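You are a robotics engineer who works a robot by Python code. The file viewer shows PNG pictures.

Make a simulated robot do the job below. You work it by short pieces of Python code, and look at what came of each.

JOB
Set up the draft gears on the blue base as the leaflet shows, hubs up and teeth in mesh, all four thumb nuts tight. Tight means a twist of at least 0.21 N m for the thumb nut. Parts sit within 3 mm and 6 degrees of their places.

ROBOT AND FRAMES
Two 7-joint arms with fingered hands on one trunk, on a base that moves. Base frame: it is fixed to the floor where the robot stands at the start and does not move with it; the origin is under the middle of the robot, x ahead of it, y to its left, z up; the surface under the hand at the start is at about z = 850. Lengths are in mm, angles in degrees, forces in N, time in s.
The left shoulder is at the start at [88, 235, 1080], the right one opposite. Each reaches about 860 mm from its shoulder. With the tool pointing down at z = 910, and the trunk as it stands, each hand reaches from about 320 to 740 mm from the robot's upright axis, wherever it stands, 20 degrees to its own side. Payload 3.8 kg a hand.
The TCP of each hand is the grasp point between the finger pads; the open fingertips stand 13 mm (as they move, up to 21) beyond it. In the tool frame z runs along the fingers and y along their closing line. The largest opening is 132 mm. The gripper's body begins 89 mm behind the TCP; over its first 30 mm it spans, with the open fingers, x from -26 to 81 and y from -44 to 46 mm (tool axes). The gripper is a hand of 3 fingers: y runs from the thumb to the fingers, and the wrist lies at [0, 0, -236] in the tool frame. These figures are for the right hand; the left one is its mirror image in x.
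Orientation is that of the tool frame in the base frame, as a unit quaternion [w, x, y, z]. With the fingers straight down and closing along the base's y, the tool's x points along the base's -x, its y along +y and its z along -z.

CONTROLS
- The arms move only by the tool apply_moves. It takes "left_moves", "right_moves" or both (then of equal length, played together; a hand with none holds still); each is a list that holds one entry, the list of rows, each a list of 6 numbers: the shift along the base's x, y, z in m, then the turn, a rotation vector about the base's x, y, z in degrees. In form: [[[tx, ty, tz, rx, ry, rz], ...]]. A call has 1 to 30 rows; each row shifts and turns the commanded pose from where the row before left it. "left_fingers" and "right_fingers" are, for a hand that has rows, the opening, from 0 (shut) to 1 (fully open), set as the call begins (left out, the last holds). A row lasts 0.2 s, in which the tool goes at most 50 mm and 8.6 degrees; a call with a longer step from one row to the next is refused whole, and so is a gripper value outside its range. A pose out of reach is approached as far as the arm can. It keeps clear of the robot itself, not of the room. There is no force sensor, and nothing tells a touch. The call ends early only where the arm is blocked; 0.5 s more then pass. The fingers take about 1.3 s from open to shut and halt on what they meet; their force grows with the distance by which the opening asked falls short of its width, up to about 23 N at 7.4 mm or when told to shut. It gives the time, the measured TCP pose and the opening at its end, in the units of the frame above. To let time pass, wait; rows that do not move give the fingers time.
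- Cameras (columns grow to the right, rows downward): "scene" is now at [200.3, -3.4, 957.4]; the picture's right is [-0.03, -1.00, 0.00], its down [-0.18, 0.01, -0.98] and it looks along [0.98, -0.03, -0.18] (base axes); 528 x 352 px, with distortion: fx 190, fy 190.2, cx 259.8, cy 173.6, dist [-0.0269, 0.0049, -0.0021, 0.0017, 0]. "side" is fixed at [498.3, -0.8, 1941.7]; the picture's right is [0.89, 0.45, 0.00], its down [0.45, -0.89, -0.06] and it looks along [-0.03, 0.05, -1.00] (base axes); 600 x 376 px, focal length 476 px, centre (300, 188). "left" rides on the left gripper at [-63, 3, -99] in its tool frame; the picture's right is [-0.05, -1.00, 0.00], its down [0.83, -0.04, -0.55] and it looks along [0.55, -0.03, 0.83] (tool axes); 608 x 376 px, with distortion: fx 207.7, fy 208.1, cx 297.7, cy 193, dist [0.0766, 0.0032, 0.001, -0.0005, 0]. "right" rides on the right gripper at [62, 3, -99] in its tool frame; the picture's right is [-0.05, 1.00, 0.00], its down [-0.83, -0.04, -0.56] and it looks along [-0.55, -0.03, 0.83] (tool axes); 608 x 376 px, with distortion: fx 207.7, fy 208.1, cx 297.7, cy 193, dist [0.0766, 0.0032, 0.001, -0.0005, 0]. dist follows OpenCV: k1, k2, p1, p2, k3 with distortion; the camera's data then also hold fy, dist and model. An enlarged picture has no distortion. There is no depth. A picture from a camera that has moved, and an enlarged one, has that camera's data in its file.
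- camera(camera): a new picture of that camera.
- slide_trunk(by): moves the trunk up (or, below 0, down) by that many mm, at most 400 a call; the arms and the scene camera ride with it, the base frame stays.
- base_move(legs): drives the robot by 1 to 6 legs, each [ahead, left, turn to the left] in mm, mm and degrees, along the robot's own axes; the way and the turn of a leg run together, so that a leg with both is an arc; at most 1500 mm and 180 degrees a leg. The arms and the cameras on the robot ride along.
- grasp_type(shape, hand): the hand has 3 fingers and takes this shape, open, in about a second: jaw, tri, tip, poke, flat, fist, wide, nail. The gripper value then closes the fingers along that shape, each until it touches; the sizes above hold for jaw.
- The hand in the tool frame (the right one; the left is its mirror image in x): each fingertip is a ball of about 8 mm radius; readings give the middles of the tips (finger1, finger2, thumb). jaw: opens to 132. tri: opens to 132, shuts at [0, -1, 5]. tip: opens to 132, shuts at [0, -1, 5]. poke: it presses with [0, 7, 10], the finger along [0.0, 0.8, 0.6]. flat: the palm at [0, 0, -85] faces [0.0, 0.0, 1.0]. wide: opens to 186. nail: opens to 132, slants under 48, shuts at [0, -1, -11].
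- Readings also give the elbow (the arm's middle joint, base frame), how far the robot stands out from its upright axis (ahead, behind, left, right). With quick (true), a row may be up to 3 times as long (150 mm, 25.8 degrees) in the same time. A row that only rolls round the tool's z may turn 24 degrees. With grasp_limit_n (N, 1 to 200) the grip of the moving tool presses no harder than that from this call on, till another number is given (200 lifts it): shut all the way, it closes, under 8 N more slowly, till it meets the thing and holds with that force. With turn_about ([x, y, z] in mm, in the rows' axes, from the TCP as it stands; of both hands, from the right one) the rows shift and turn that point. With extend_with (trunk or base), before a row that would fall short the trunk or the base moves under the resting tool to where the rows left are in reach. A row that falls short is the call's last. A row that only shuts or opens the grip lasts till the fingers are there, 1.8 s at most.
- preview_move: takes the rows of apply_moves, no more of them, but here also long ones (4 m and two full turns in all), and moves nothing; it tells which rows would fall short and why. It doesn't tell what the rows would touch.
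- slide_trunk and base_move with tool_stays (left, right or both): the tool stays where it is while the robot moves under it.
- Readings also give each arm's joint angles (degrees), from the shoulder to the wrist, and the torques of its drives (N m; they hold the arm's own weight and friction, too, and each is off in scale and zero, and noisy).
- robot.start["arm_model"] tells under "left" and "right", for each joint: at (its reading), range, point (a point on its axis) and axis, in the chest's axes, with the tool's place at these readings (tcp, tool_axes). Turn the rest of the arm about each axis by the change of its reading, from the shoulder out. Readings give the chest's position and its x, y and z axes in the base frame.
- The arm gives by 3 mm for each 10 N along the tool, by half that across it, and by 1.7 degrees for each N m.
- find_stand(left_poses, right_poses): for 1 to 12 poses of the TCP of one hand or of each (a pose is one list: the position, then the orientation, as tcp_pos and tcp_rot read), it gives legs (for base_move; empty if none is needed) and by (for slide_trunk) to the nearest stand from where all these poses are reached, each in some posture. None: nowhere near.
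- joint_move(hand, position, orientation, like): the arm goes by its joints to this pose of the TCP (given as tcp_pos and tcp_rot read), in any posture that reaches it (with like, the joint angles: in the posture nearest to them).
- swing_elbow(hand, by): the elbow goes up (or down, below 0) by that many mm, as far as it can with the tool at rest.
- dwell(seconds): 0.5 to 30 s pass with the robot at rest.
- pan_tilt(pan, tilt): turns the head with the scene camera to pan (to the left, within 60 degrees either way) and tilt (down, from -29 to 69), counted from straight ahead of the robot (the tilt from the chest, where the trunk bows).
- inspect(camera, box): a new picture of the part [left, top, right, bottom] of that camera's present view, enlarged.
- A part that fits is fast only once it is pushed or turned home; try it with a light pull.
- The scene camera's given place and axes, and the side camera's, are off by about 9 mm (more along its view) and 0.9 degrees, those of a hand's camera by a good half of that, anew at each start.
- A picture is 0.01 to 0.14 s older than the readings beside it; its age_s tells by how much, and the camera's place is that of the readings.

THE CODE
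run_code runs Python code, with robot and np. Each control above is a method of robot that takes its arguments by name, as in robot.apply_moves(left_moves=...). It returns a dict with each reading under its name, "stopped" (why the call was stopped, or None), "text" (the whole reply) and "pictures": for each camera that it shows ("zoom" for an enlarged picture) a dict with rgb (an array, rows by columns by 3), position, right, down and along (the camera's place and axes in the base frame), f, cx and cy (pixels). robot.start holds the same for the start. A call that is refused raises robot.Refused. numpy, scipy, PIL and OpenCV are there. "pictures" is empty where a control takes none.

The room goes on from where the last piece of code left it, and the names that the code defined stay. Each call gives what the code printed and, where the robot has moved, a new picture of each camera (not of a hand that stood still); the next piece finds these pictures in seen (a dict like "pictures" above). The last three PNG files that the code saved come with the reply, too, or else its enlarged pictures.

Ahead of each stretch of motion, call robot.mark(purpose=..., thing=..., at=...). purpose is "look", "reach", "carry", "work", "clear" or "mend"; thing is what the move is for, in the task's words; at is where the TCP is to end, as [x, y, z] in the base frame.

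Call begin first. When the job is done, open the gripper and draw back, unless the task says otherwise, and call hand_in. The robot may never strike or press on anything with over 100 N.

Request:
begin()

```text
The code runs in /workdir/runs/start0.
time_s: 0.0
left_tcp_pos: [411.6, 151.0, 987.1]
left_tcp_rot: [0.0, 0.0, 1.0, -0.001]
left_width: 132.1
left_shape: jaw
left_fingertips: [[-11.5, 73.4, 5.3], [11.9, 74.1, 4.8], [0.1, -74.6, 3.8]]
left_joint angles: [108.6, 65.8, -48.7, 119.2, -72.5, 108.0, -7.8]
left_joint torques: [11.71, 2.35, 4.33, -0.74, 0.08, -0.03, 0.18]
left_elbow: [346.2, 424.9, 1121.3]
right_tcp_pos: [313.0, -201.0, 1192.1]
right_tcp_rot: [0.0, -0.001, 1.0, 0.001]
right_width: 131.9
right_shape: jaw
right_fingertips: [[11.8, 74.1, 4.6], [-12.0, 74.3, 5.5], [0.0, -74.6, 3.4]]
right_joint angles: [27.1, 146.7, 41.9, 100.8, -26.6, 102.5, 139.0]
right_joint torques: [4.11, 4.36, 2.55, -4.59, 0.05, -0.03, 0.01]
right_elbow: [115.2, -409.9, 1341.4]
trunk travel left (down, up): [-375.0, 107.0]
robot x, y, heading: [-0.9, -1.2, -0.0]
stands out: [500.0, 280.0, 496.0, 485.0]
chest position: [41.6, -0.8, 1073.3]
chest axes: [[0.8929, 0.0, -0.4503], [0.0, 1.0, 0.0], [0.4503, 0.0, 0.8929]]
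head pan, tilt: [-1.8, 10.3]
at 0 s; pictures: scene, right, left, side
```

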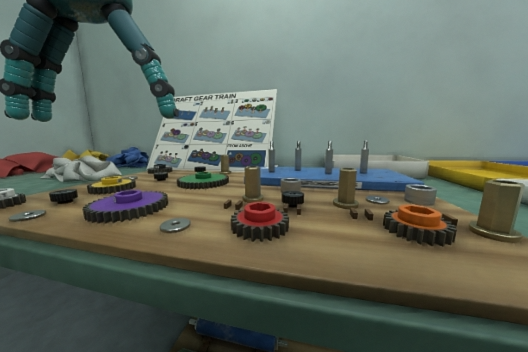

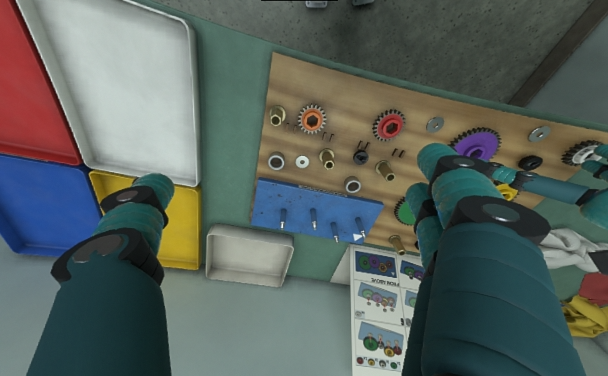

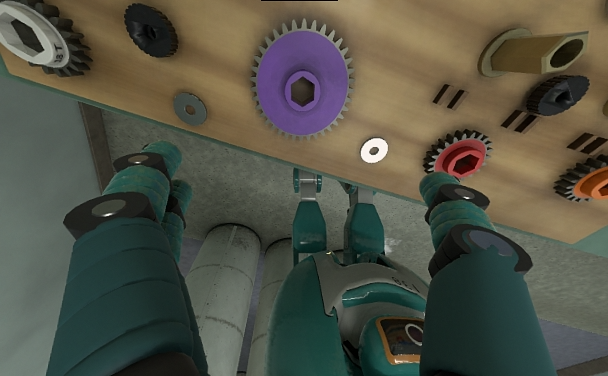

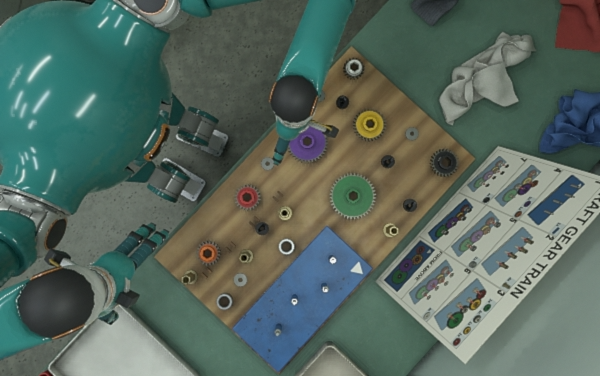

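```python
from PIL import Image
import cv2
def save(p,name):
    Image.fromarray(p['rgb'].astype(np.uint8)).save(name)
r=robot.inspect(camera='side',box=[370,140,600,370])
print(r['text'])
p=r['pictures']['zoom']; print({k:(v if k!='rgb' else v.shape) for k,v in p.items()})
save(p,'a.png')
r=robot.inspect(camera='scene',box=[145,85,285,180])
p=r['pictures']['zoom']; print({k:(v if k!='rgb' else v.shape) for k,v in p.items()})
save(p,'b.png')
print(robot.start.keys())
print(robot.start['arm_model'])
```

```text
1.63 times; it has an f, cx and cy of its own
{'position': array([ 4.9830e+02, -8.0000e-01,  1.9417e+03]), 'right': array([0.8921, 0.4518, 0.    ]), 'down': array([ 0.4511, -0.8907, -0.0553]), 'along': array([-0.025 ,  0.0493, -0.9985]), 'f': 778.6, 'cx': 109.6, 'cy': 78.5, 'age_s': 0.104, 'rgb': (376, 600, 3)}
{'position': array([200.3,  -3.4, 957.4]), 'right': array([-0.0318, -0.9995,  0.    ]), 'down': array([-0.1792,  0.0057, -0.9838]), 'along': array([ 0.9833, -0.0313, -0.1793]), 'f': 699.5, 'cx': 432.2, 'cy': 329.6, 'age_s': 0.015, 'rgb': (354, 528, 3)}
dict_keys(['stopped', 'text', 'time_s', 'left_tcp_pos', 'left_tcp_rot', 'left_width', 'left_shape', 'left_fingertips', 'left_joint angles', 'left_joint torques', 'left_elbow', 'right_tcp_pos', 'right_tcp_rot', 'right_width', 'right_shape', 'right_fingertips', 'right_joint angles', 'right_joint torques', 'right_elbow', 'trunk travel left (down, up)', 'robot x, y, heading', 'stands out', 'chest position', 'chest axes', 'head pan, tilt', 'pictures', 'arm_model'])
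{'left': {'at': [108.61, 65.85, -48.71, 119.24, -72.52, 108.02, -7.85], 'range': [[-66.0, 170.0], [-23.0, 147.0], [-147.0, 147.0], [2.0, 144.0], [-164.0, 164.0], [-115.0, 115.0], [-172.0, 172.0]], 'point': [[20.0, 173.9, 0.0], [39.3, 235.0, 25.7], [99.9, 298.3, 66.6], [250.7, 425.0, 180.6], [269.4, 342.0, 232.6], [264.7, 151.5, 300.7], [289.4, 151.4, 251.5]], 'axis': [[0.0, -0.9553, -0.2955], [-0.3191, -0.2801, 0.9054], [-0.626, -0.6549, -0.4233], [0.7093, -0.2527, -0.6581], [0.023, 0.9414, -0.3366], [0.8851, 0.1374, 0.4447], [-0.4492, 0.0018, 0.8934]], 'slides': [False, False, False, False, False, False, False], 'tcp': [370.9, 151.1, 89.5], 'tool_axes': [[-0.8934, -0.0008, -0.4492], [0.0001, 1.0, -0.002], [0.4492, -0.0018, -0.8934]]}, 'right': {'at': [27.08, 146.68, 41.94, 100.8, -26.61, 102.48, 139.04], 'range': [[-66.0, 170.0], [-23.0, 147.0], [-147.0, 147.0], [2.0, 144.0], [-164.0, 164.0], [-115.0, 115.0], [-172.0, 172.0]], 'point': [[20.0, -173.9, 0.0], [29.3, -242.3, 2.1], [1.3, -297.4, 76.5], [-51.4, -407.0, 268.9], [-12.3, -349.8, 340.6], [83.7, -200.7, 438.0], [108.5, -200.6, 388.9]], 'axis': [[0.0, -0.9553, 0.2955], [-0.8904, -0.1345, -0.4349], [-0.2895, -0.57, 0.769], [-0.8564, 0.5131, 0.0579], [0.4742, 0.7372, 0.4813], [-0.6742, 0.6557, -0.34], [0.4504, 0.0001, -0.8928]], 'slides': [False, False, False, False, False, False, False], 'tcp': [190.1, -200.6, 227.0], 'tool_axes': [[-0.8928, 0.0001, -0.4504], [0.0, 1.0, 0.0001], [0.4504, 0.0001, -0.8928]]}}
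at 0 s; pictures: a.png, b.png
```

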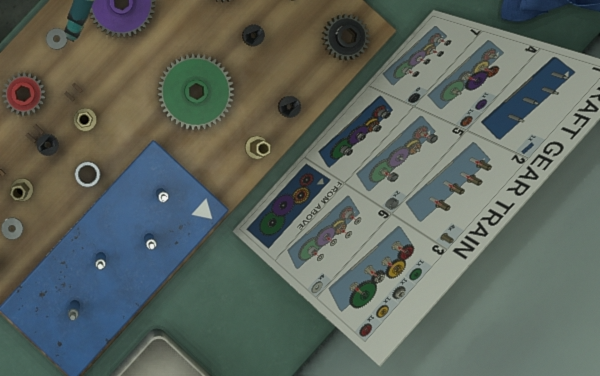

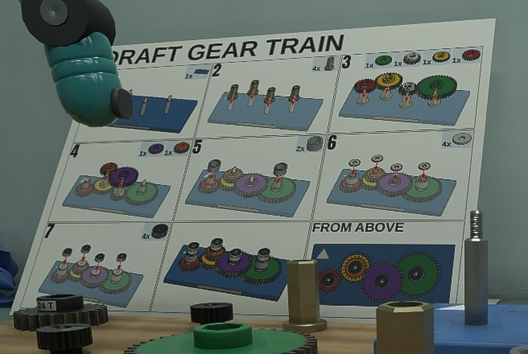

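```python
def zoom(cam,box,name=None,scale=1):
    r=robot.inspect(camera=cam,box=box)
    p=r['pictures']['zoom']
    if name:
        im=Image.fromarray(p['rgb'].astype(np.uint8))
        if scale!=1: im=im.resize((int(im.width*scale),int(im.height*scale)),Image.LANCZOS)
        im.save(name)
    return p
zoom('scene',[222,96,282,136],'a.png',2)
zoom('scene',[160,96,226,140],'b.png',2)
zoom('scene',[215,132,275,172],'c.png',2)
```

```text
at 0 s; pictures: a.png, b.png, c.png
```

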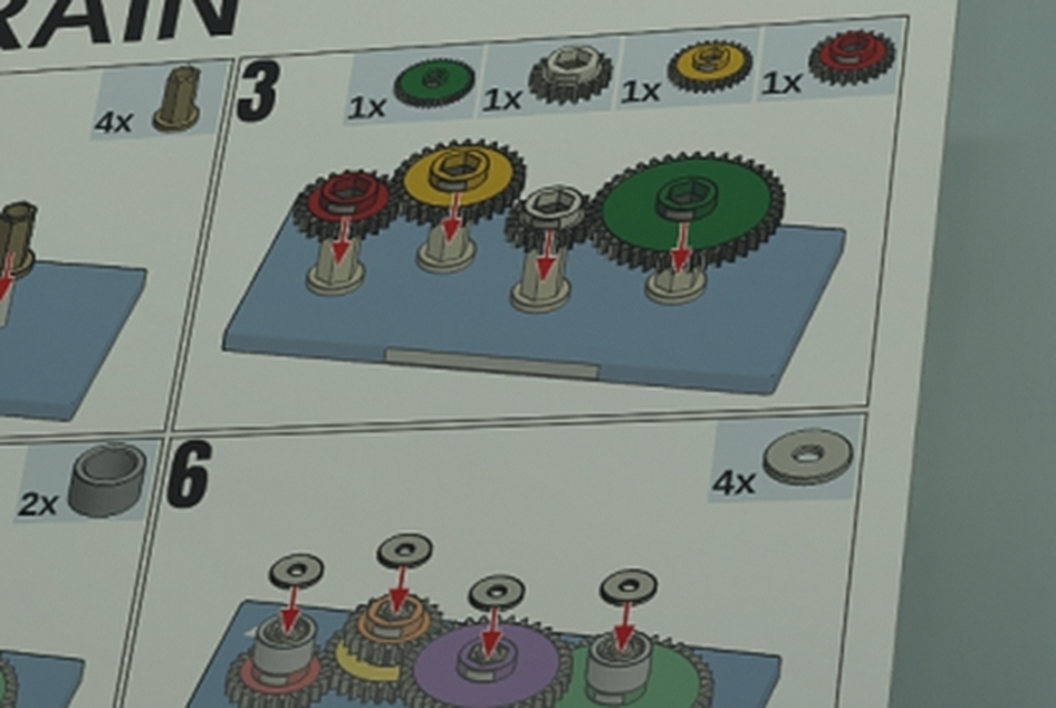

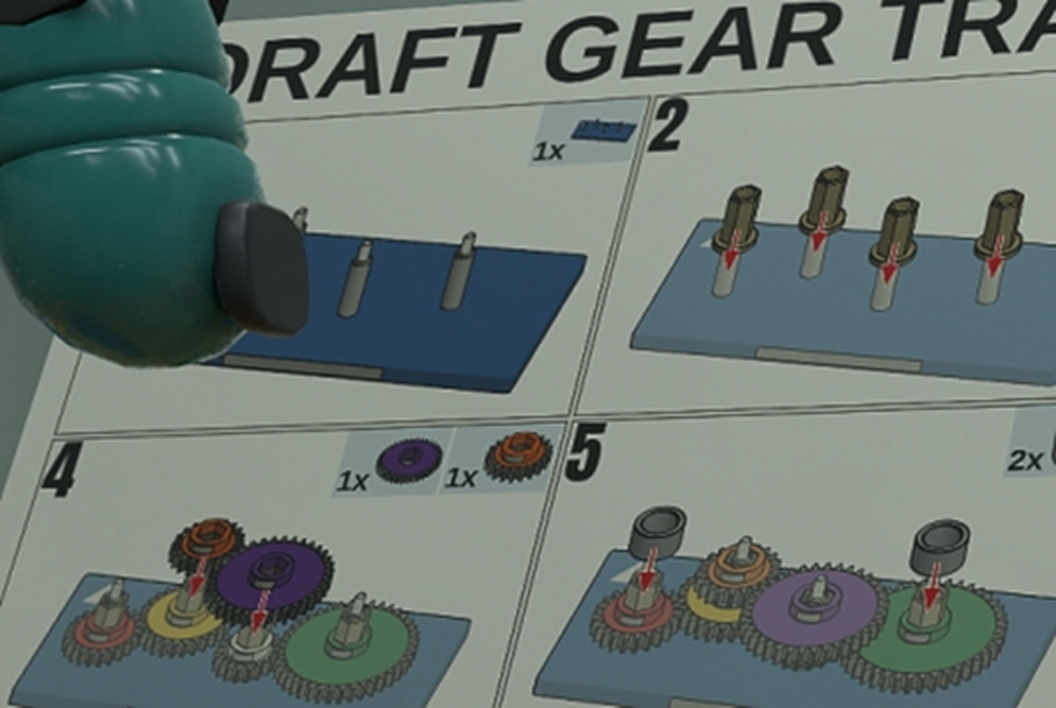

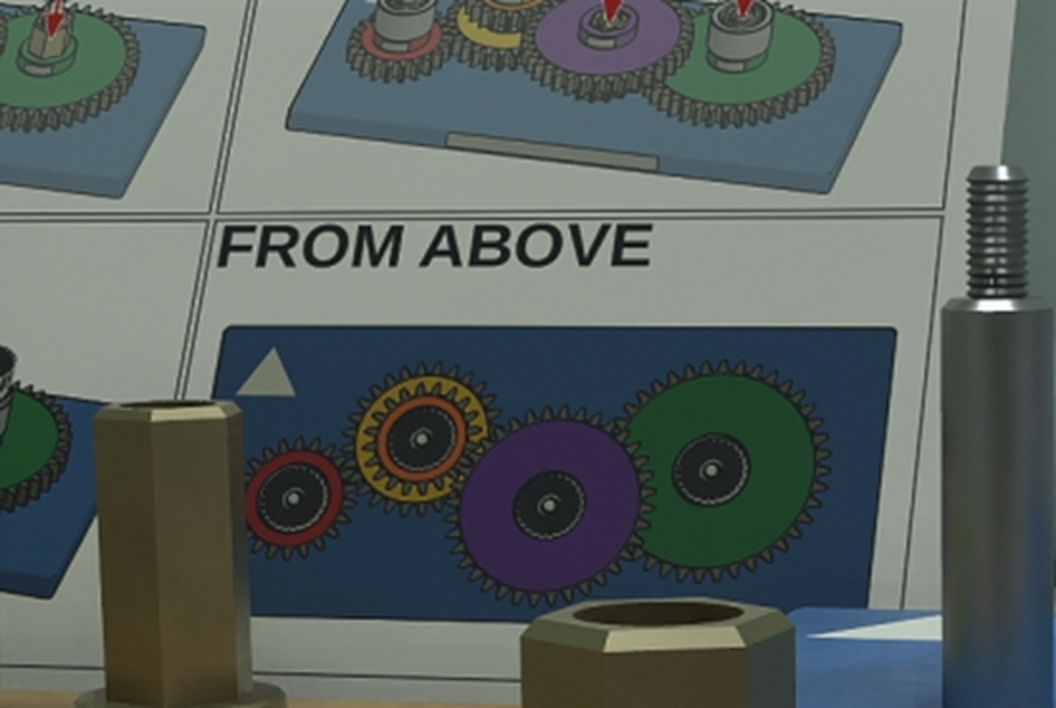

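```python
zoom('scene',[150,135,225,175],'a.png',2)
zoom('side',[270,30,490,230],'b.png',2)
zoom('side',[140,170,390,376],'c.png',2)
```

```text
at 0 s; pictures: a.png, b.png, c.png
```

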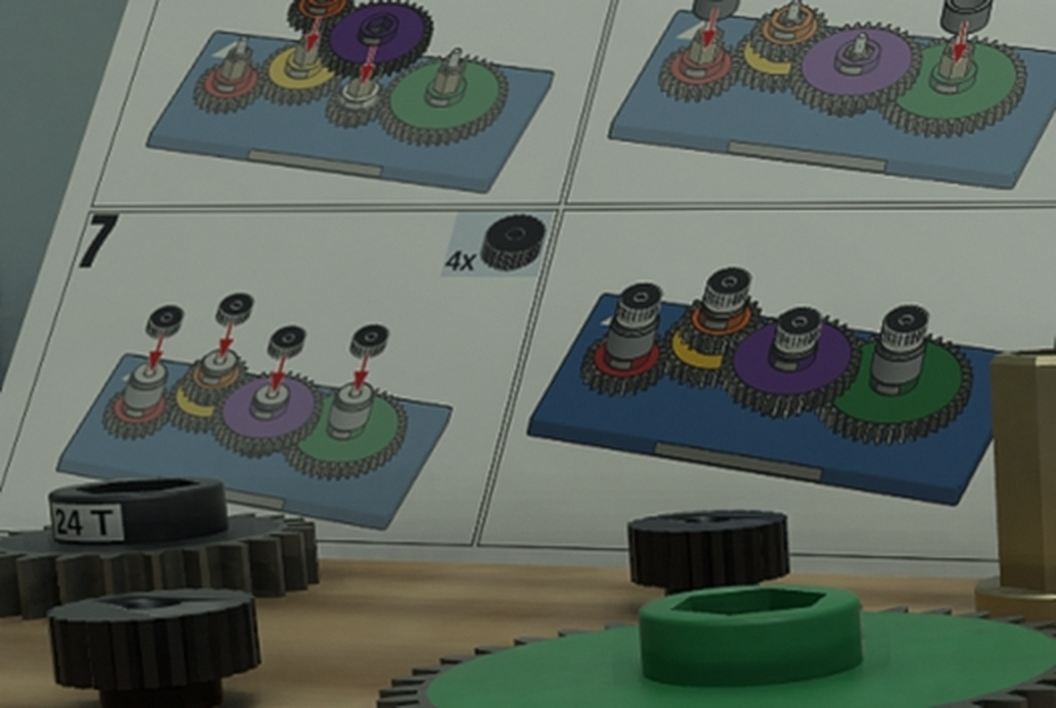

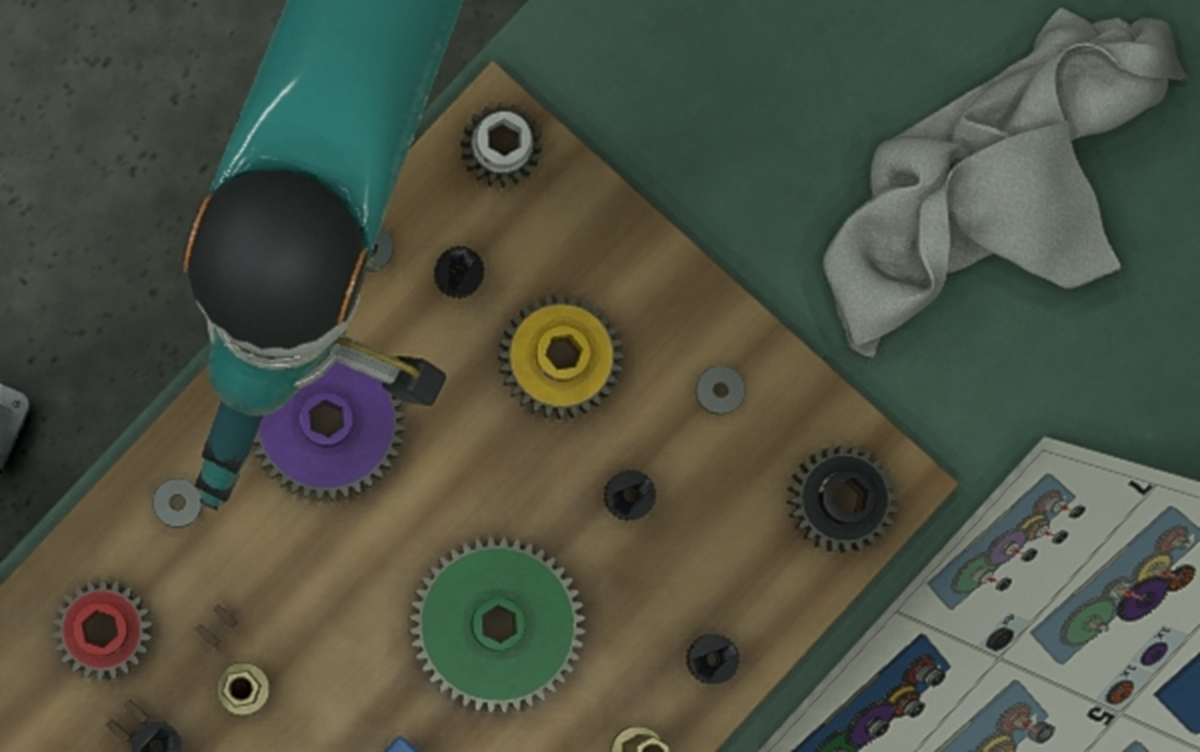

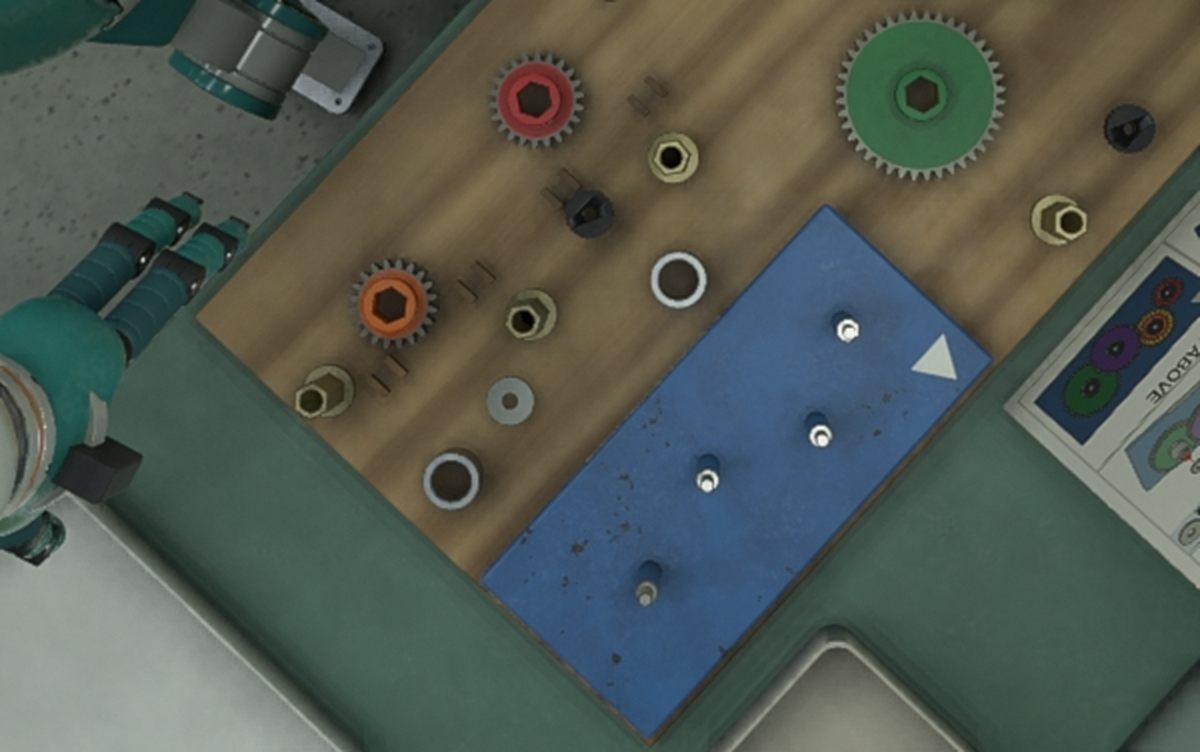

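```python
zoom('scene',[220,130,370,250],'a.png',2)
zoom('scene',[330,130,528,260],'b.png',2)
zoom('scene',[0,140,230,250],'c.png',2)
```

```text
at 0 s; pictures: a.png, b.png, c.png
```

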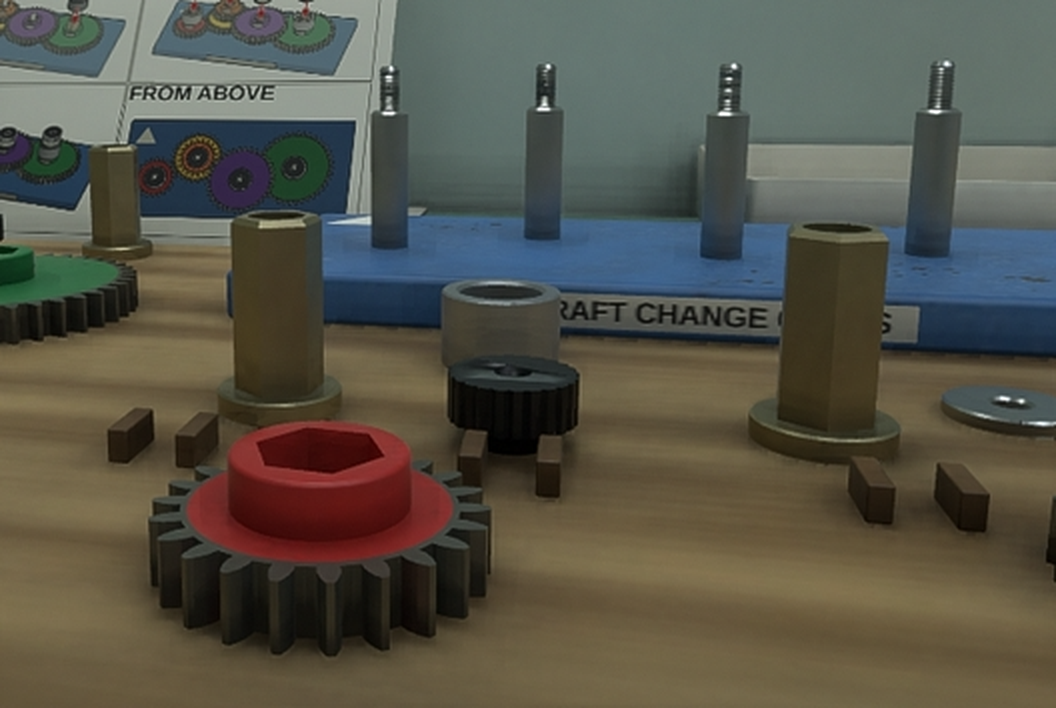

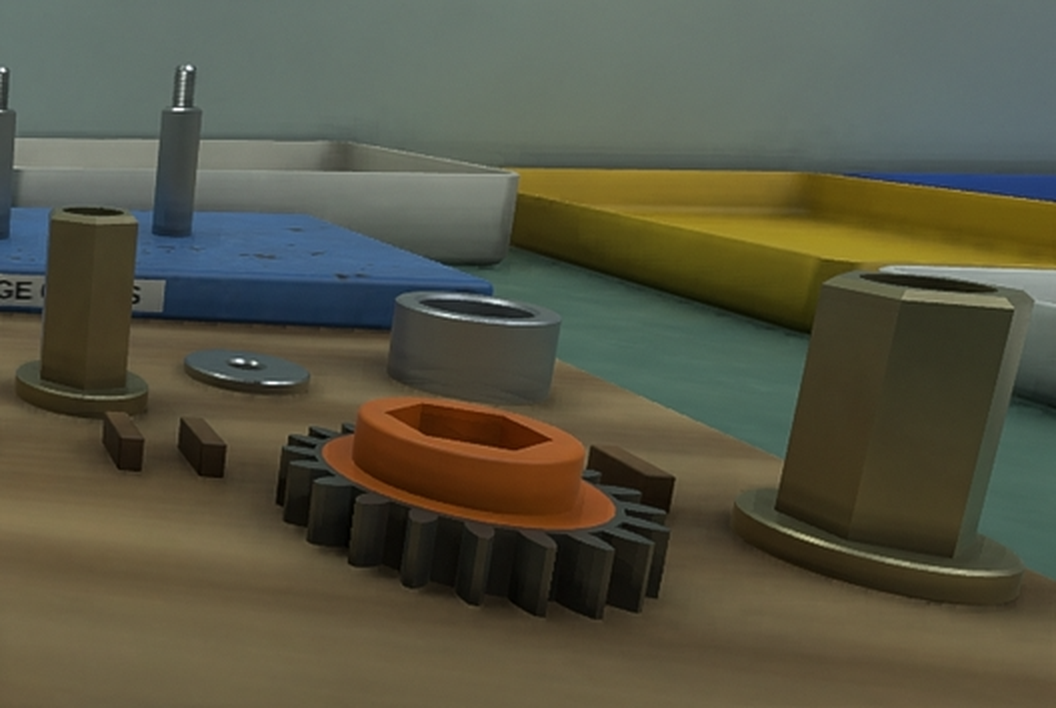

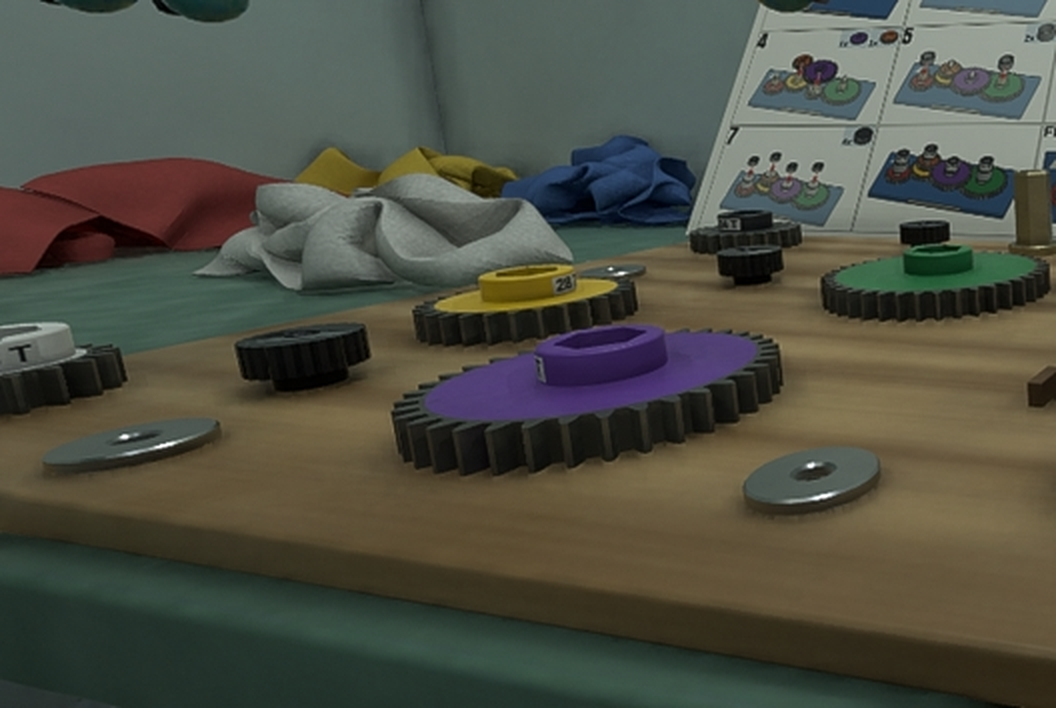

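```python
import pickle
from scipy.spatial.transform import Rotation as Rot
def camR(p): 
    R=np.array([p['right'],p['down'],p['along']],float).T
    u,s,vt=np.linalg.svd(R); return u@vt
def ray(p,u,v):
    if 'dist' in p and p.get('dist') is not None:
        K=np.array([[p['f'],0,p['cx']],[0,p.get('fy',p['f']),p['cy']],[0,0,1]],float)
        x,y=cv2.undistortPoints(np.array([[[u,v]]],float),K,np.array(p['dist'],float))[0,0]
    else:
        x,y=(u-p['cx'])/p['f'],(v-p['cy'])/p['f']
    d=camR(p)@np.array([x,y,1.0]); return np.array(p['position'],float),d/np.linalg.norm(d)
def onz(p,u,v,z):
    o,d=ray(p,u,v); return o+d*(z-o[2])/d[2]
def proj(p,X):
    X=np.atleast_2d(np.array(X,float))
    c=(X-np.array(p['position']))@camR(p)
    x=c[:,0]/c[:,2]; y=c[:,1]/c[:,2]
    if 'dist' in p and p.get('dist') is not None:
        k1,k2,p1,p2,k3=p['dist']; r2=x*x+y*y; k=1+k1*r2+k2*r2*r2+k3*r2**3
        x,y=x*k+2*p1*x*y+p2*(r2+2*x*x), y*k+p1*(r2+2*y*y)+2*p2*x*y
    return np.c_[p['f']*x+p['cx'],p.get('fy',p['f'])*y+p['cy']]
S=robot.start['pictures']
for k in S: print(k,{a:(b if a!='rgb' else b.shape) for a,b in S[k].items()})
px=dict(white=(353,68,868),nutA=(342,102,864),yellow=(370,124,868),washA=(411,134,852),black=(445,162,868),nutB=(387,161,864),nutC=(409,205,864),
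 green=(352,195,868),purple=(307,141,868),washB=(267,163,852),red=(247,197,868),slvA=(285,213,895),slvB=(393,231,895),nutD=(262,228,864),spA=(286,247,866),slvC=(245,257,895),orange=(207,253,868),slvD=(186,279,895),washC=(240,280,852),spB=(224,302,866),
 s1=(333,260,925),s2=(325,289,925),s3=(294,301,925),s4=(277,333,925))
A={}
for k,(u,v,z) in px.items():
    A[k]=onz(S['side'],u,v,z); print(k,A[k].round(1))
zoom('right',[240,90,420,260],'a.png',2)
zoom('left',[200,0,608,220],'b.png',2)
zoom('left',[0,0,400,220],'c.png',2)
```

```text
scene {'position': array([200.3,  -3.4, 957.4]), 'right': array([-0.0318, -0.9995,  0.    ]), 'down': array([-0.1792,  0.0057, -0.9838]), 'along': array([ 0.9833, -0.0313, -0.1793]), 'f': 190.0, 'cx': 259.8, 'cy': 173.6, 'fy': 190.2, 'dist': array([-0.0269,  0.0049, -0.0021,  0.0017,  0.    ]), 'model': 'radial', 'age_s': 0.015, 'rgb': (352, 528, 3)}
right {'position': array([ 250.1, -196.6, 1290.4]), 'right': array([ 0.0518,  0.9986, -0.    ]), 'down': array([ 0.8306, -0.043 ,  0.5553]), 'along': array([ 0.5546, -0.0288, -0.8316]), 'f': 207.7, 'cx': 297.7, 'cy': 193.0, 'fy': 208.1, 'dist': array([ 0.0766,  0.0032,  0.001 , -0.0005,  0.    ]), 'model': 'radial', 'age_s': 0.03, 'rgb': (376, 608, 3)}
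left {'position': array([ 475.8,  154.1, 1086.1]), 'right': array([ 0.0519, -0.9986,  0.0033]), 'down': array([-0.8299, -0.0413,  0.5564]), 'along': array([-0.5555, -0.0316, -0.8309]), 'f': 207.7, 'cx': 297.7, 'cy': 193.0, 'fy': 208.1, 'dist': array([ 0.0766,  0.0032,  0.001 , -0.0005,  0.    ]), 'model': 'radial', 'age_s': 0.043, 'rgb': (376, 608, 3)}
side {'position': array([ 4.9830e+02, -8.0000e-01,  1.9417e+03]), 'right': array([0.8921, 0.4518, 0.    ]), 'down': array([ 0.4511, -0.8907, -0.0553]), 'along': array([-0.025 ,  0.0493, -0.9985]), 'f': 476.3, 'cx': 300.0, 'cy': 188.0, 'age_s': 0.104, 'rgb': (376, 600, 3)}
white [455.4 352.6 868. ]
nutA [468.  271.8 864. ]
yellow [547.6 254.2 868. ]
washA [643.  279.9 852. ]
black [737.7 253.2 868. ]
nutB [620.  196.6 864. ]
nutC [708.6 129.5 864. ]
green [583.2  91.1 868. ]
purple [437.3 154.7 868. ]
washB [377.4  70.1 852. ]
red [374.  -19.9 868. ]
slvA [467.6 -13.  895. ]
slvB [696.4  58.8 895. ]
nutD [435.7 -66.9 864. ]
spA [503.3 -80.3 866. ]
slvC [ 433.1 -138.   895. ]
orange [ 351.4 -172.1  868. ]
slvD [ 340.3 -238.4  895. ]
washC [ 444.1 -194.8  852. ]
spB [ 435.2 -251.7  866. ]
s1 [604.3 -55.4 925. ]
s2 [ 616.5 -117.4  925. ]
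s3 [ 569.5 -169.3  925. ]
s4 [ 567.7 -244.8  925. ]
at 0 s; pictures: a.png, b.png, c.png
```

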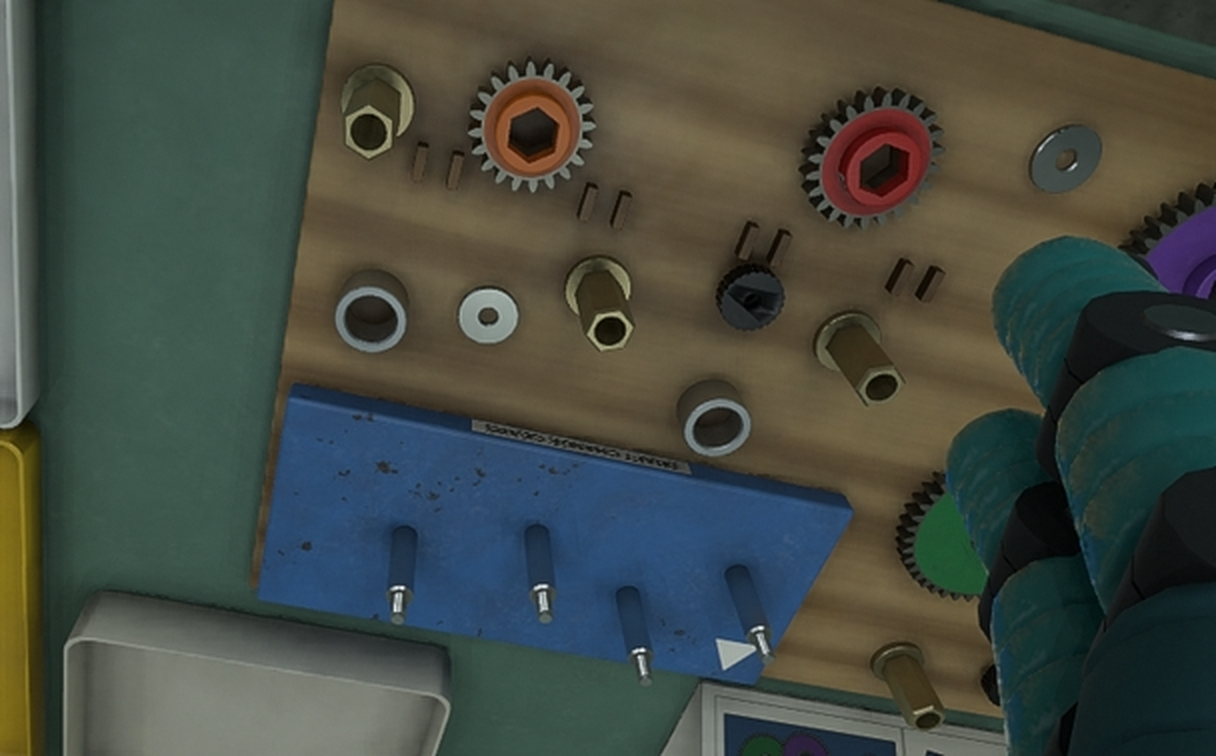

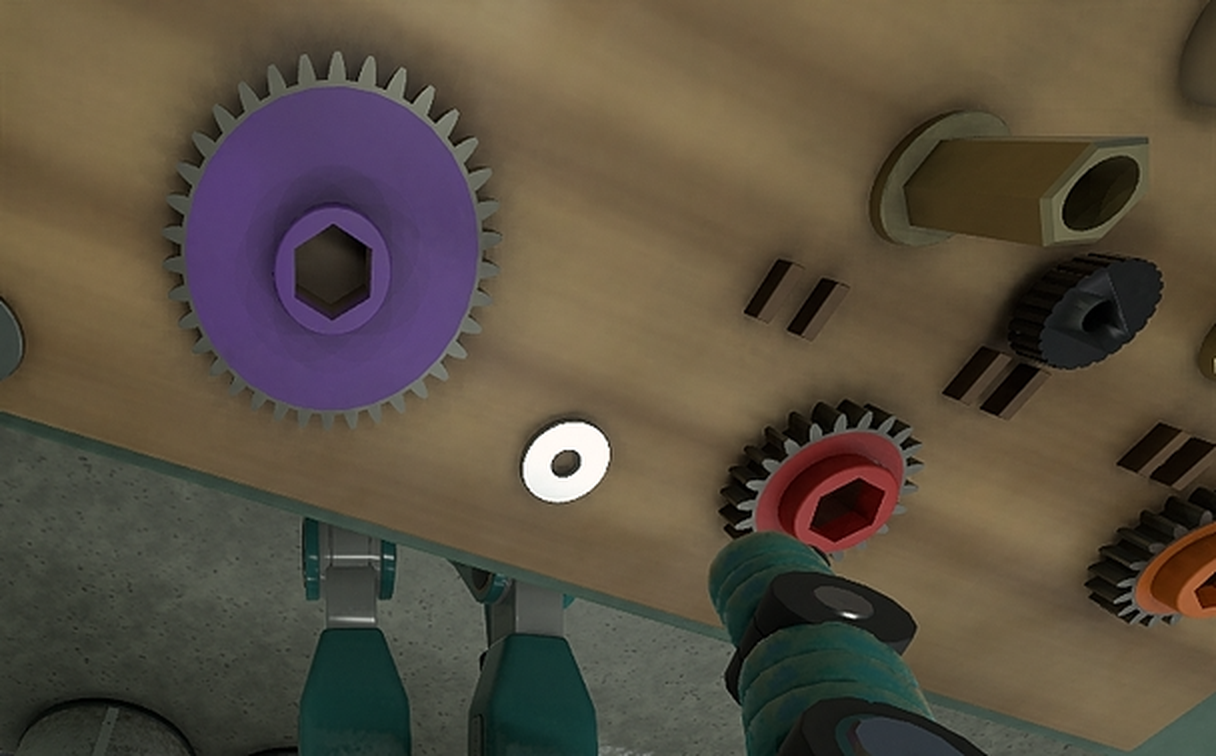

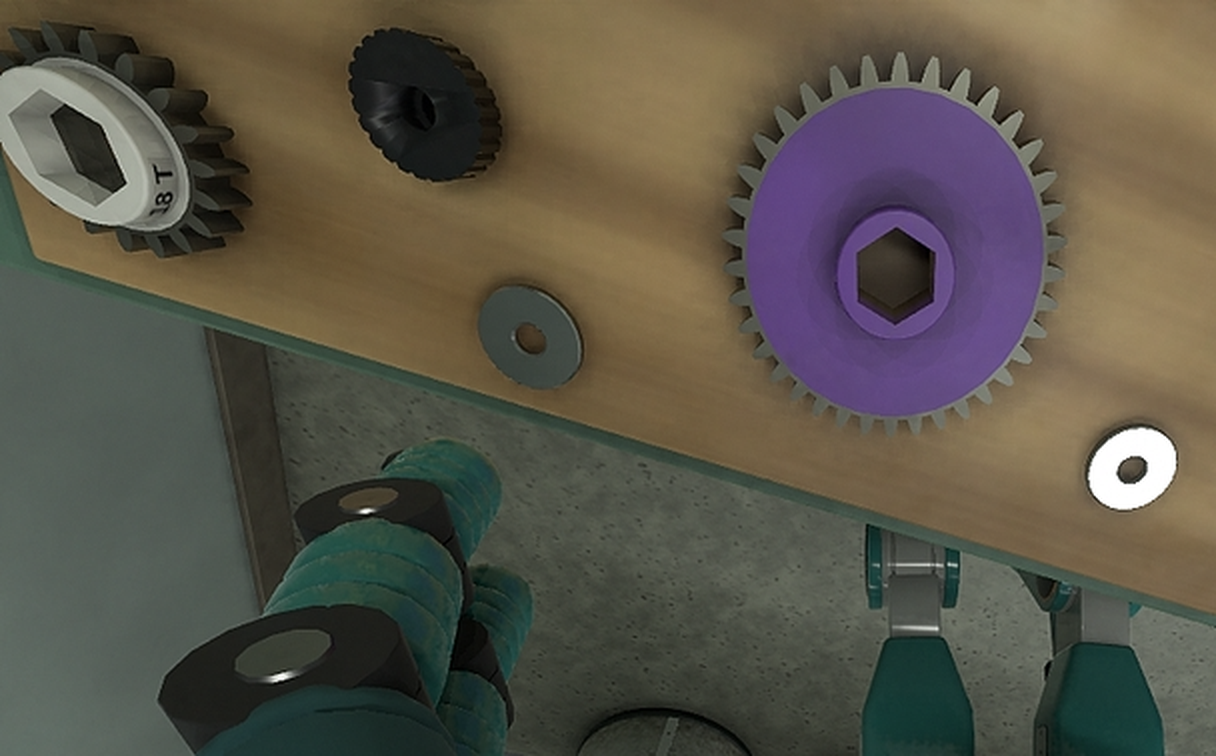

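```python
from scipy.optimize import least_squares
Z={}
Z['sb']=zoom('side',[270,30,490,230]);Z['sc']=zoom('side',[140,170,390,376])
Z['r']=zoom('right',[240,90,420,260]);Z['lb']=zoom('left',[200,0,608,220]);Z['lc']=zoom('left',[0,0,400,220])
Z['ca']=zoom('scene',[220,130,370,250]);Z['cb']=zoom('scene',[330,130,528,260]);Z['cc']=zoom('scene',[0,140,230,250])
camof=dict(sb='side',sc='side',r='right',lb='left',lc='left',ca='scene',cb='scene',cc='scene')
for k in Z: print(k,{a:(b if a!='rgb' else b.shape) for a,b in Z[k].items() if a in('f','cx','cy','along','rgb')})
clicks=dict(
sb=dict(white=(503,139),nutA=(459,270),yellow=(564,351),washA=(720,390),black=(849,496),nutB=(629,494),nutC=(713,658),green=(500,622),purple=(324,419),washB=(177,502),red=(101,628),slvA=(241,688)),
sc=dict(red=(534,99),slvA=(671,157),green=(922,93),nutC=(1130,128),slvB=(1069,221),nutD=(589,213),spA=(678,279),slvC=(524,319),orange=(389,305),slvD=(311,401),washC=(510,400),spB=(451,480),s1=(849,331),s2=(822,437),s3=(707,483),s4=(645,597)),
r=dict(slvD=(367,131),orange=(533,134),red=(884,168),washB=(1066,158),spB=(371,318),washC=(488,315),slvC=(609,329),nutD=(751,300),slvA=(880,385),spA=(716,426),s4=(398,619),s3=(545,618),s2=(645,679),s1=(768,657),slvB=(929,717)),
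lb=dict(purple=(333,271),washB=(566,463),red=(846,510),slvA=(1101,193)),
lc=dict(nutA=(412,107),washD=(530,338),purple=(896,275),washB=(1132,469),white=(66,144)),
ca=dict(s1=(389,67),s2=(546,65),s3=(730,64),s4=(942,61),slvA=(276,216),slvC=(838,228),slvB=(113,147),spA=(501,290),nutD=(514,370),red=(320,447),washC=(1012,402)),
cb=dict(s4=(185,67),slvC=(93,212),washC=(246,364),spB=(476,306),orange=(470,424),slvD=(925,283)),
cc=dict(purple=(602,338),yellow=(527,270),green=(938,249),washB=(814,470),washD=(136,438),nutA=(302,332),nutB=(750,250),nutC=(925,224),washA=(613,270),black=(745,213)))
A['washD']=np.array([410,240,852.])
names=list(A); cams=['side','scene','left','right']
def corr(p,d):
    q=dict(p); R=camR(p); q['position']=np.array(p['position'])+R@d[:3]
    R2=R@Rot.from_rotvec(np.radians(d[3:])).as_matrix()
    q['right'],q['down'],q['along']=R2.T; return q
def res(x):
    D={c:x[6*i:6*i+6] for i,c in enumerate(cams)}; P={n:x[24+3*i:27+3*i] for i,n in enumerate(names)}
    r=[]
    for k,cl in clicks.items():
        q=corr(Z[k],D[camof[k]])
        for n,(u,v) in cl.items():
            r+=list((proj(q,P[n])[0]-np.array([u/2,v/2]))/0.8)
    for c in cams:
        s=(5,0.5) if c in('side','scene') else (3,0.3)
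        r+=list(D[c][:3]/s[0])+list(D[c][3:]/s[1])
    for grp in (['white','yellow','green','purple','red','orange','black'],['slvA','slvB','slvC','slvD'],['s1','s2','s3','s4'],['washA','washB','washC','washD'],['nutA','nutB','nutC','nutD'],['spA','spB']):
        zs=np.array([P[n][2] for n in grp]); r+=list((zs-zs.mean())/0.3)
    return np.array(r)
x0=np.r_[np.zeros(24),np.concatenate([A[n] for n in names])]
sol=least_squares(res,x0,loss='soft_l1'); x=sol.x
print('rms',np.sqrt(np.mean(sol.fun**2)))
D={c:x[6*i:6*i+6] for i,c in enumerate(cams)}; P={n:x[24+3*i:27+3*i] for i,n in enumerate(names)}
for c in D: print(c,D[c].round(2))
for n in P: print(n,P[n].round(1))
for k,cl in clicks.items():
    q=corr(Z[k],D[camof[k]]); print(k,{n:tuple((proj(q,P[n])[0]-np.array(uv)/2).round(1)) for n,uv in cl.items()})
```

```text
sb {'along': array([-0.025 ,  0.0493, -0.9985]), 'f': 895.4, 'cx': 149.6, 'cy': 297.0, 'rgb': (376, 600, 3)}
sc {'along': array([-0.025 ,  0.0493, -0.9985]), 'f': 869.3, 'cx': 363.9, 'cy': 32.9, 'rgb': (376, 600, 3)}
r {'along': array([ 0.5546, -0.0288, -0.8316]), 'f': 469.4, 'cx': 233.9, 'cy': 227.9, 'rgb': (378, 608, 3)}
lb {'along': array([-0.5555, -0.0316, -0.8309]), 'f': 343.2, 'cx': 158.4, 'cy': 300.1, 'rgb': (378, 608, 3)}
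lc {'along': array([-0.5555, -0.0316, -0.8309]), 'f': 348.0, 'cx': 439.7, 'cy': 304.2, 'rgb': (378, 608, 3)}
ca {'along': array([ 0.9833, -0.0313, -0.1793]), 'f': 555.3, 'cx': 159.8, 'cy': 127.7, 'rgb': (354, 528, 3)}
cb {'along': array([ 0.9833, -0.0313, -0.1793]), 'f': 486.5, 'cx': -180.2, 'cy': 117.8, 'rgb': (354, 528, 3)}
cc {'along': array([ 0.9833, -0.0313, -0.1793]), 'f': 414.3, 'cx': 592.9, 'cy': 126.2, 'rgb': (354, 528, 3)}
rms 0.3984133461265433
side [-0.36  2.9  -1.67 -0.09  0.17  0.11]
scene [11.94  2.99 -1.43  0.19  0.54  0.71]
left [-1.17  2.73 -0.26 -0.44 -0.03  0.24]
right [ 1.93  1.08  2.49  0.05  0.29 -0.18]
white [462.6 346.7 888.4]
nutA [474.  264.9 883.8]
yellow [552.2 248.2 888.4]
washA [647.4 274.  870.3]
black [741.  246.8 888.4]
nutB [624.6 190.1 883.7]
nutC [712.2 124.9 883.7]
green [589.5  86.4 888.4]
purple [443.5 148.4 888.3]
washB [385.6  65.5 870.4]
red [380.8 -22.4 888.3]
slvA [471.2 -16.1 915.9]
slvB [697.8  55.9 916. ]
nutD [441.4 -69.6 883.7]
spA [507.6 -80.3 888.2]
slvC [ 437.1 -140.5  915.9]
orange [ 359.  -172.2  888.4]
slvD [ 348.  -237.5  915.9]
washC [ 449.4 -193.3  870.4]
spB [ 440.  -248.1  888.2]
s1 [607.1 -58.3 950.8]
s2 [ 620.  -119.2  950.7]
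s3 [ 574.  -170.9  950.8]
s4 [ 571.3 -242.9  950.8]
washD [418.4 255.8 870.3]
sb {'white': (np.float64(-0.1), np.float64(-0.1)), 'nutA': (np.float64(-0.4), np.float64(-0.1)), 'yellow': (np.float64(0.1), np.float64(0.2)), 'washA': (np.float64(-0.0), np.float64(-0.2)), 'black': (np.float64(0.0), np.float64(-0.1)), 'nutB': (np.float64(-0.0), np.float64(-0.1)), 'nutC': (np.float64(0.1), np.float64(0.1)), 'green': (np.float64(-0.2), np.float64(0.3)), 'purple': (np.float64(0.7), np.float64(-0.2)), 'washB': (np.float64(0.0), np.float64(0.1)), 'red': (np.float64(-0.5), np.float64(0.0)), 'slvA': (np.float64(-0.3), np.float64(-0.3))}
sc {'red': (np.float64(0.2), np.float64(-0.1)), 'slvA': (np.float64(-0.1), np.float64(-0.2)), 'green': (np.float64(0.1), np.float64(0.2)), 'nutC': (np.float64(-0.1), np.float64(0.0)), 'slvB': (np.float64(0.1), np.float64(-0.2)), 'nutD': (np.float64(-0.1), np.float64(0.2)), 'spA': (np.float64(-0.0), np.float64(-0.0)), 'slvC': (np.float64(-0.4), np.float64(0.5)), 'orange': (np.float64(0.0), np.float64(-0.3)), 'slvD': (np.float64(0.5), np.float64(-0.5)), 'washC': (np.float64(0.1), np.float64(-0.1)), 'spB': (np.float64(0.0), np.float64(-0.4)), 's1': (np.float64(0.0), np.float64(0.0)), 's2': (np.float64(-0.2), np.float64(0.6)), 's3': (np.float64(0.3), np.float64(0.4)), 's4': (np.float64(0.3), np.float64(0.2))}
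r {'slvD': (np.float64(-0.0), np.float64(0.3)), 'orange': (np.float64(-0.8), np.float64(-0.2)), 'red': (np.float64(-0.4), np.float64(0.4)), 'washB': (np.float64(0.2), np.float64(0.1)), 'spB': (np.float64(-0.3), np.float64(0.2)), 'washC': (np.float64(-0.2), np.float64(0.1)), 'slvC': (np.float64(0.0), np.float64(-0.1)), 'nutD': (np.float64(0.5), np.float64(0.1)), 'slvA': (np.float64(0.2), np.float64(0.0)), 'spA': (np.float64(0.5), np.float64(0.2)), 's4': (np.float64(0.0), np.float64(-0.5)), 's3': (np.float64(0.2), np.float64(-0.6)), 's2': (np.float64(0.5), np.float64(0.0)), 's1': (np.float64(0.2), np.float64(-0.0)), 'slvB': (np.float64(-0.5), np.float64(-0.1))}
lb {'purple': (np.float64(-0.1), np.float64(0.3)), 'washB': (np.float64(-0.1), np.float64(-0.0)), 'red': (np.float64(0.3), np.float64(0.3)), 'slvA': (np.float64(-0.1), np.float64(-0.3))}
lc {'nutA': (np.float64(0.3), np.float64(-0.6)), 'washD': (np.float64(-0.2), np.float64(0.3)), 'purple': (np.float64(-0.2), np.float64(0.1)), 'washB': (np.float64(-0.1), np.float64(0.1)), 'white': (np.float64(0.0), np.float64(-0.0))}
ca {'s1': (np.float64(0.1), np.float64(-0.0)), 's2': (np.float64(-0.0), np.float64(-0.1)), 's3': (np.float64(0.0), np.float64(-0.0)), 's4': (np.float64(0.0), np.float64(0.3)), 'slvA': (np.float64(0.4), np.float64(-0.1)), 'slvC': (np.float64(-0.3), np.float64(0.1)), 'slvB': (np.float64(-0.2), np.float64(0.1)), 'spA': (np.float64(0.3), np.float64(0.1)), 'nutD': (np.float64(0.1), np.float64(-0.1)), 'red': (np.float64(-0.3), np.float64(0.1)), 'washC': (np.float64(-0.1), np.float64(0.2))}
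cb {'s4': (np.float64(-0.0), np.float64(-0.6)), 'slvC': (np.float64(0.1), np.float64(-0.1)), 'washC': (np.float64(0.0), np.float64(0.2)), 'spB': (np.float64(-0.0), np.float64(0.1)), 'orange': (np.float64(-0.2), np.float64(0.0)), 'slvD': (np.float64(0.2), np.float64(-0.1))}
cc {'purple': (np.float64(0.5), np.float64(-0.4)), 'yellow': (np.float64(-0.1), np.float64(0.4)), 'green': (np.float64(-0.4), np.float64(0.0)), 'washB': (np.float64(0.2), np.float64(0.1)), 'washD': (np.float64(0.1), np.float64(-0.2)), 'nutA': (np.float64(-0.5), np.float64(0.3)), 'nutB': (np.float64(0.1), np.float64(-0.1)), 'nutC': (np.float64(-0.1), np.float64(-0.3)), 'washA': (np.float64(0.1), np.float64(-0.1)), 'black': (np.float64(0.1), np.float64(0.1))}
at 0 s; pictures: 021_zoom.png, 022_zoom.png, 023_zoom.png
```

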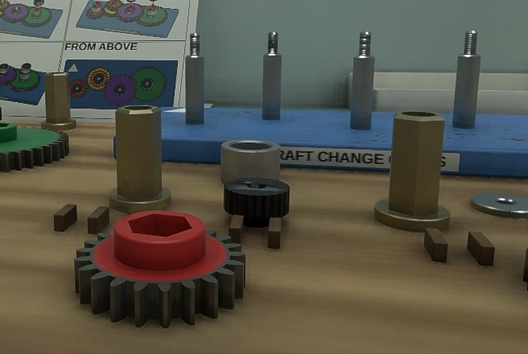

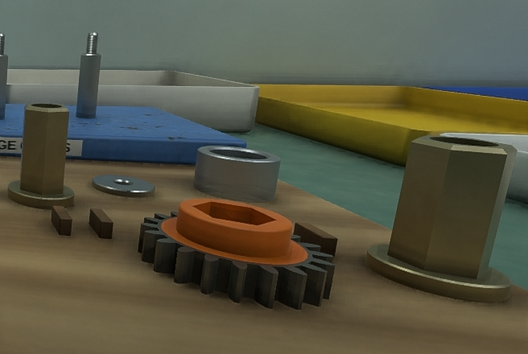

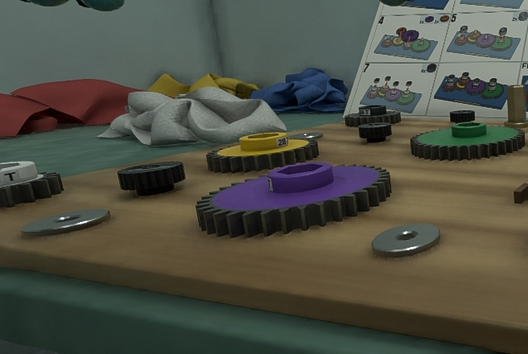

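```python
from PIL import ImageDraw
def zoom_at(cam,X,half_mm=None,half_px=None,base=None,Dc=None):
    b=base if base is not None else robot.camera(camera=cam)['pictures'][cam]
    d=D[cam] if Dc is None else Dc
    q=corr(b,d); u,v=proj(q,X)[0]
    if half_px is None:
        half_px=max(np.abs(proj(q,np.array(X)+np.array([[half_mm,0,0],[0,half_mm,0],[-half_mm,0,0],[0,-half_mm,0]]))-[u,v]).max(),b['rgb'].shape[0]/12)
    H,W=b['rgb'].shape[:2]
    box=[max(0,u-half_px),max(0,v-half_px),min(W,u+half_px),min(H,v+half_px)]
    p=robot.inspect(camera=cam,box=[int(round(t)) for t in box])['pictures']['zoom']
    p['cam']=cam
    return p
def rect(p,c,half,ppm=6,Dc=None):
    # top view at the plane z=c[2]; image right = -y, image up = +x
    q=corr(p,D[p['cam']] if Dc is None else Dc); n=int(2*half*ppm)
    g=(np.arange(n)+0.5)/ppm-half
    X=np.stack([c[0]-g[:,None]+0*g[None,:], c[1]-g[None,:]+0*g[:,None], np.full((n,n),c[2])],-1).reshape(-1,3)
    uv=proj(q,X).reshape(n,n,2).astype(np.float32)-0.5
    return cv2.remap(p['rgb'].astype(np.uint8),uv[...,0],uv[...,1],cv2.INTER_CUBIC)
def sheet(ims,cols,name,labels=None):
    h=max(i.shape[0] for i in ims); w=max(i.shape[1] for i in ims); rows=(len(ims)+cols-1)//cols
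    out=np.zeros((rows*h,cols*w,3),np.uint8)
    for k,i in enumerate(ims): out[(k//cols)*h:(k//cols)*h+i.shape[0],(k%cols)*w:(k%cols)*w+i.shape[1]]=i
    im=Image.fromarray(out); dr=ImageDraw.Draw(im)
    if labels:
        for k,l in enumerate(labels): dr.text(((k%cols)*w+3,(k//cols)*h+3),l,fill=(255,255,0))
    im.save(name)
def gam(im,g=0.7): return (255*(im/255.)**g).astype(np.uint8)
G=['red','yellow','white','green','orange','purple']
ZS={n:zoom_at('side',P[n],half_mm=60,base=S['side']) for n in P}
sheet([gam(rect(ZS[n],[P[n][0],P[n][1],880],56,4)) for n in G],3,'a.png',G)
L=['slvA','slvB','slvC','slvD','spA','spB','washB','nutB']
sheet([gam(rect(ZS[n],P[n],20,8)) for n in L],4,'b.png',L)
zoom('scene',[262,132,380,185],'c.png',2)
```

```text
at 0 s; pictures: a.png, b.png, c.png
```

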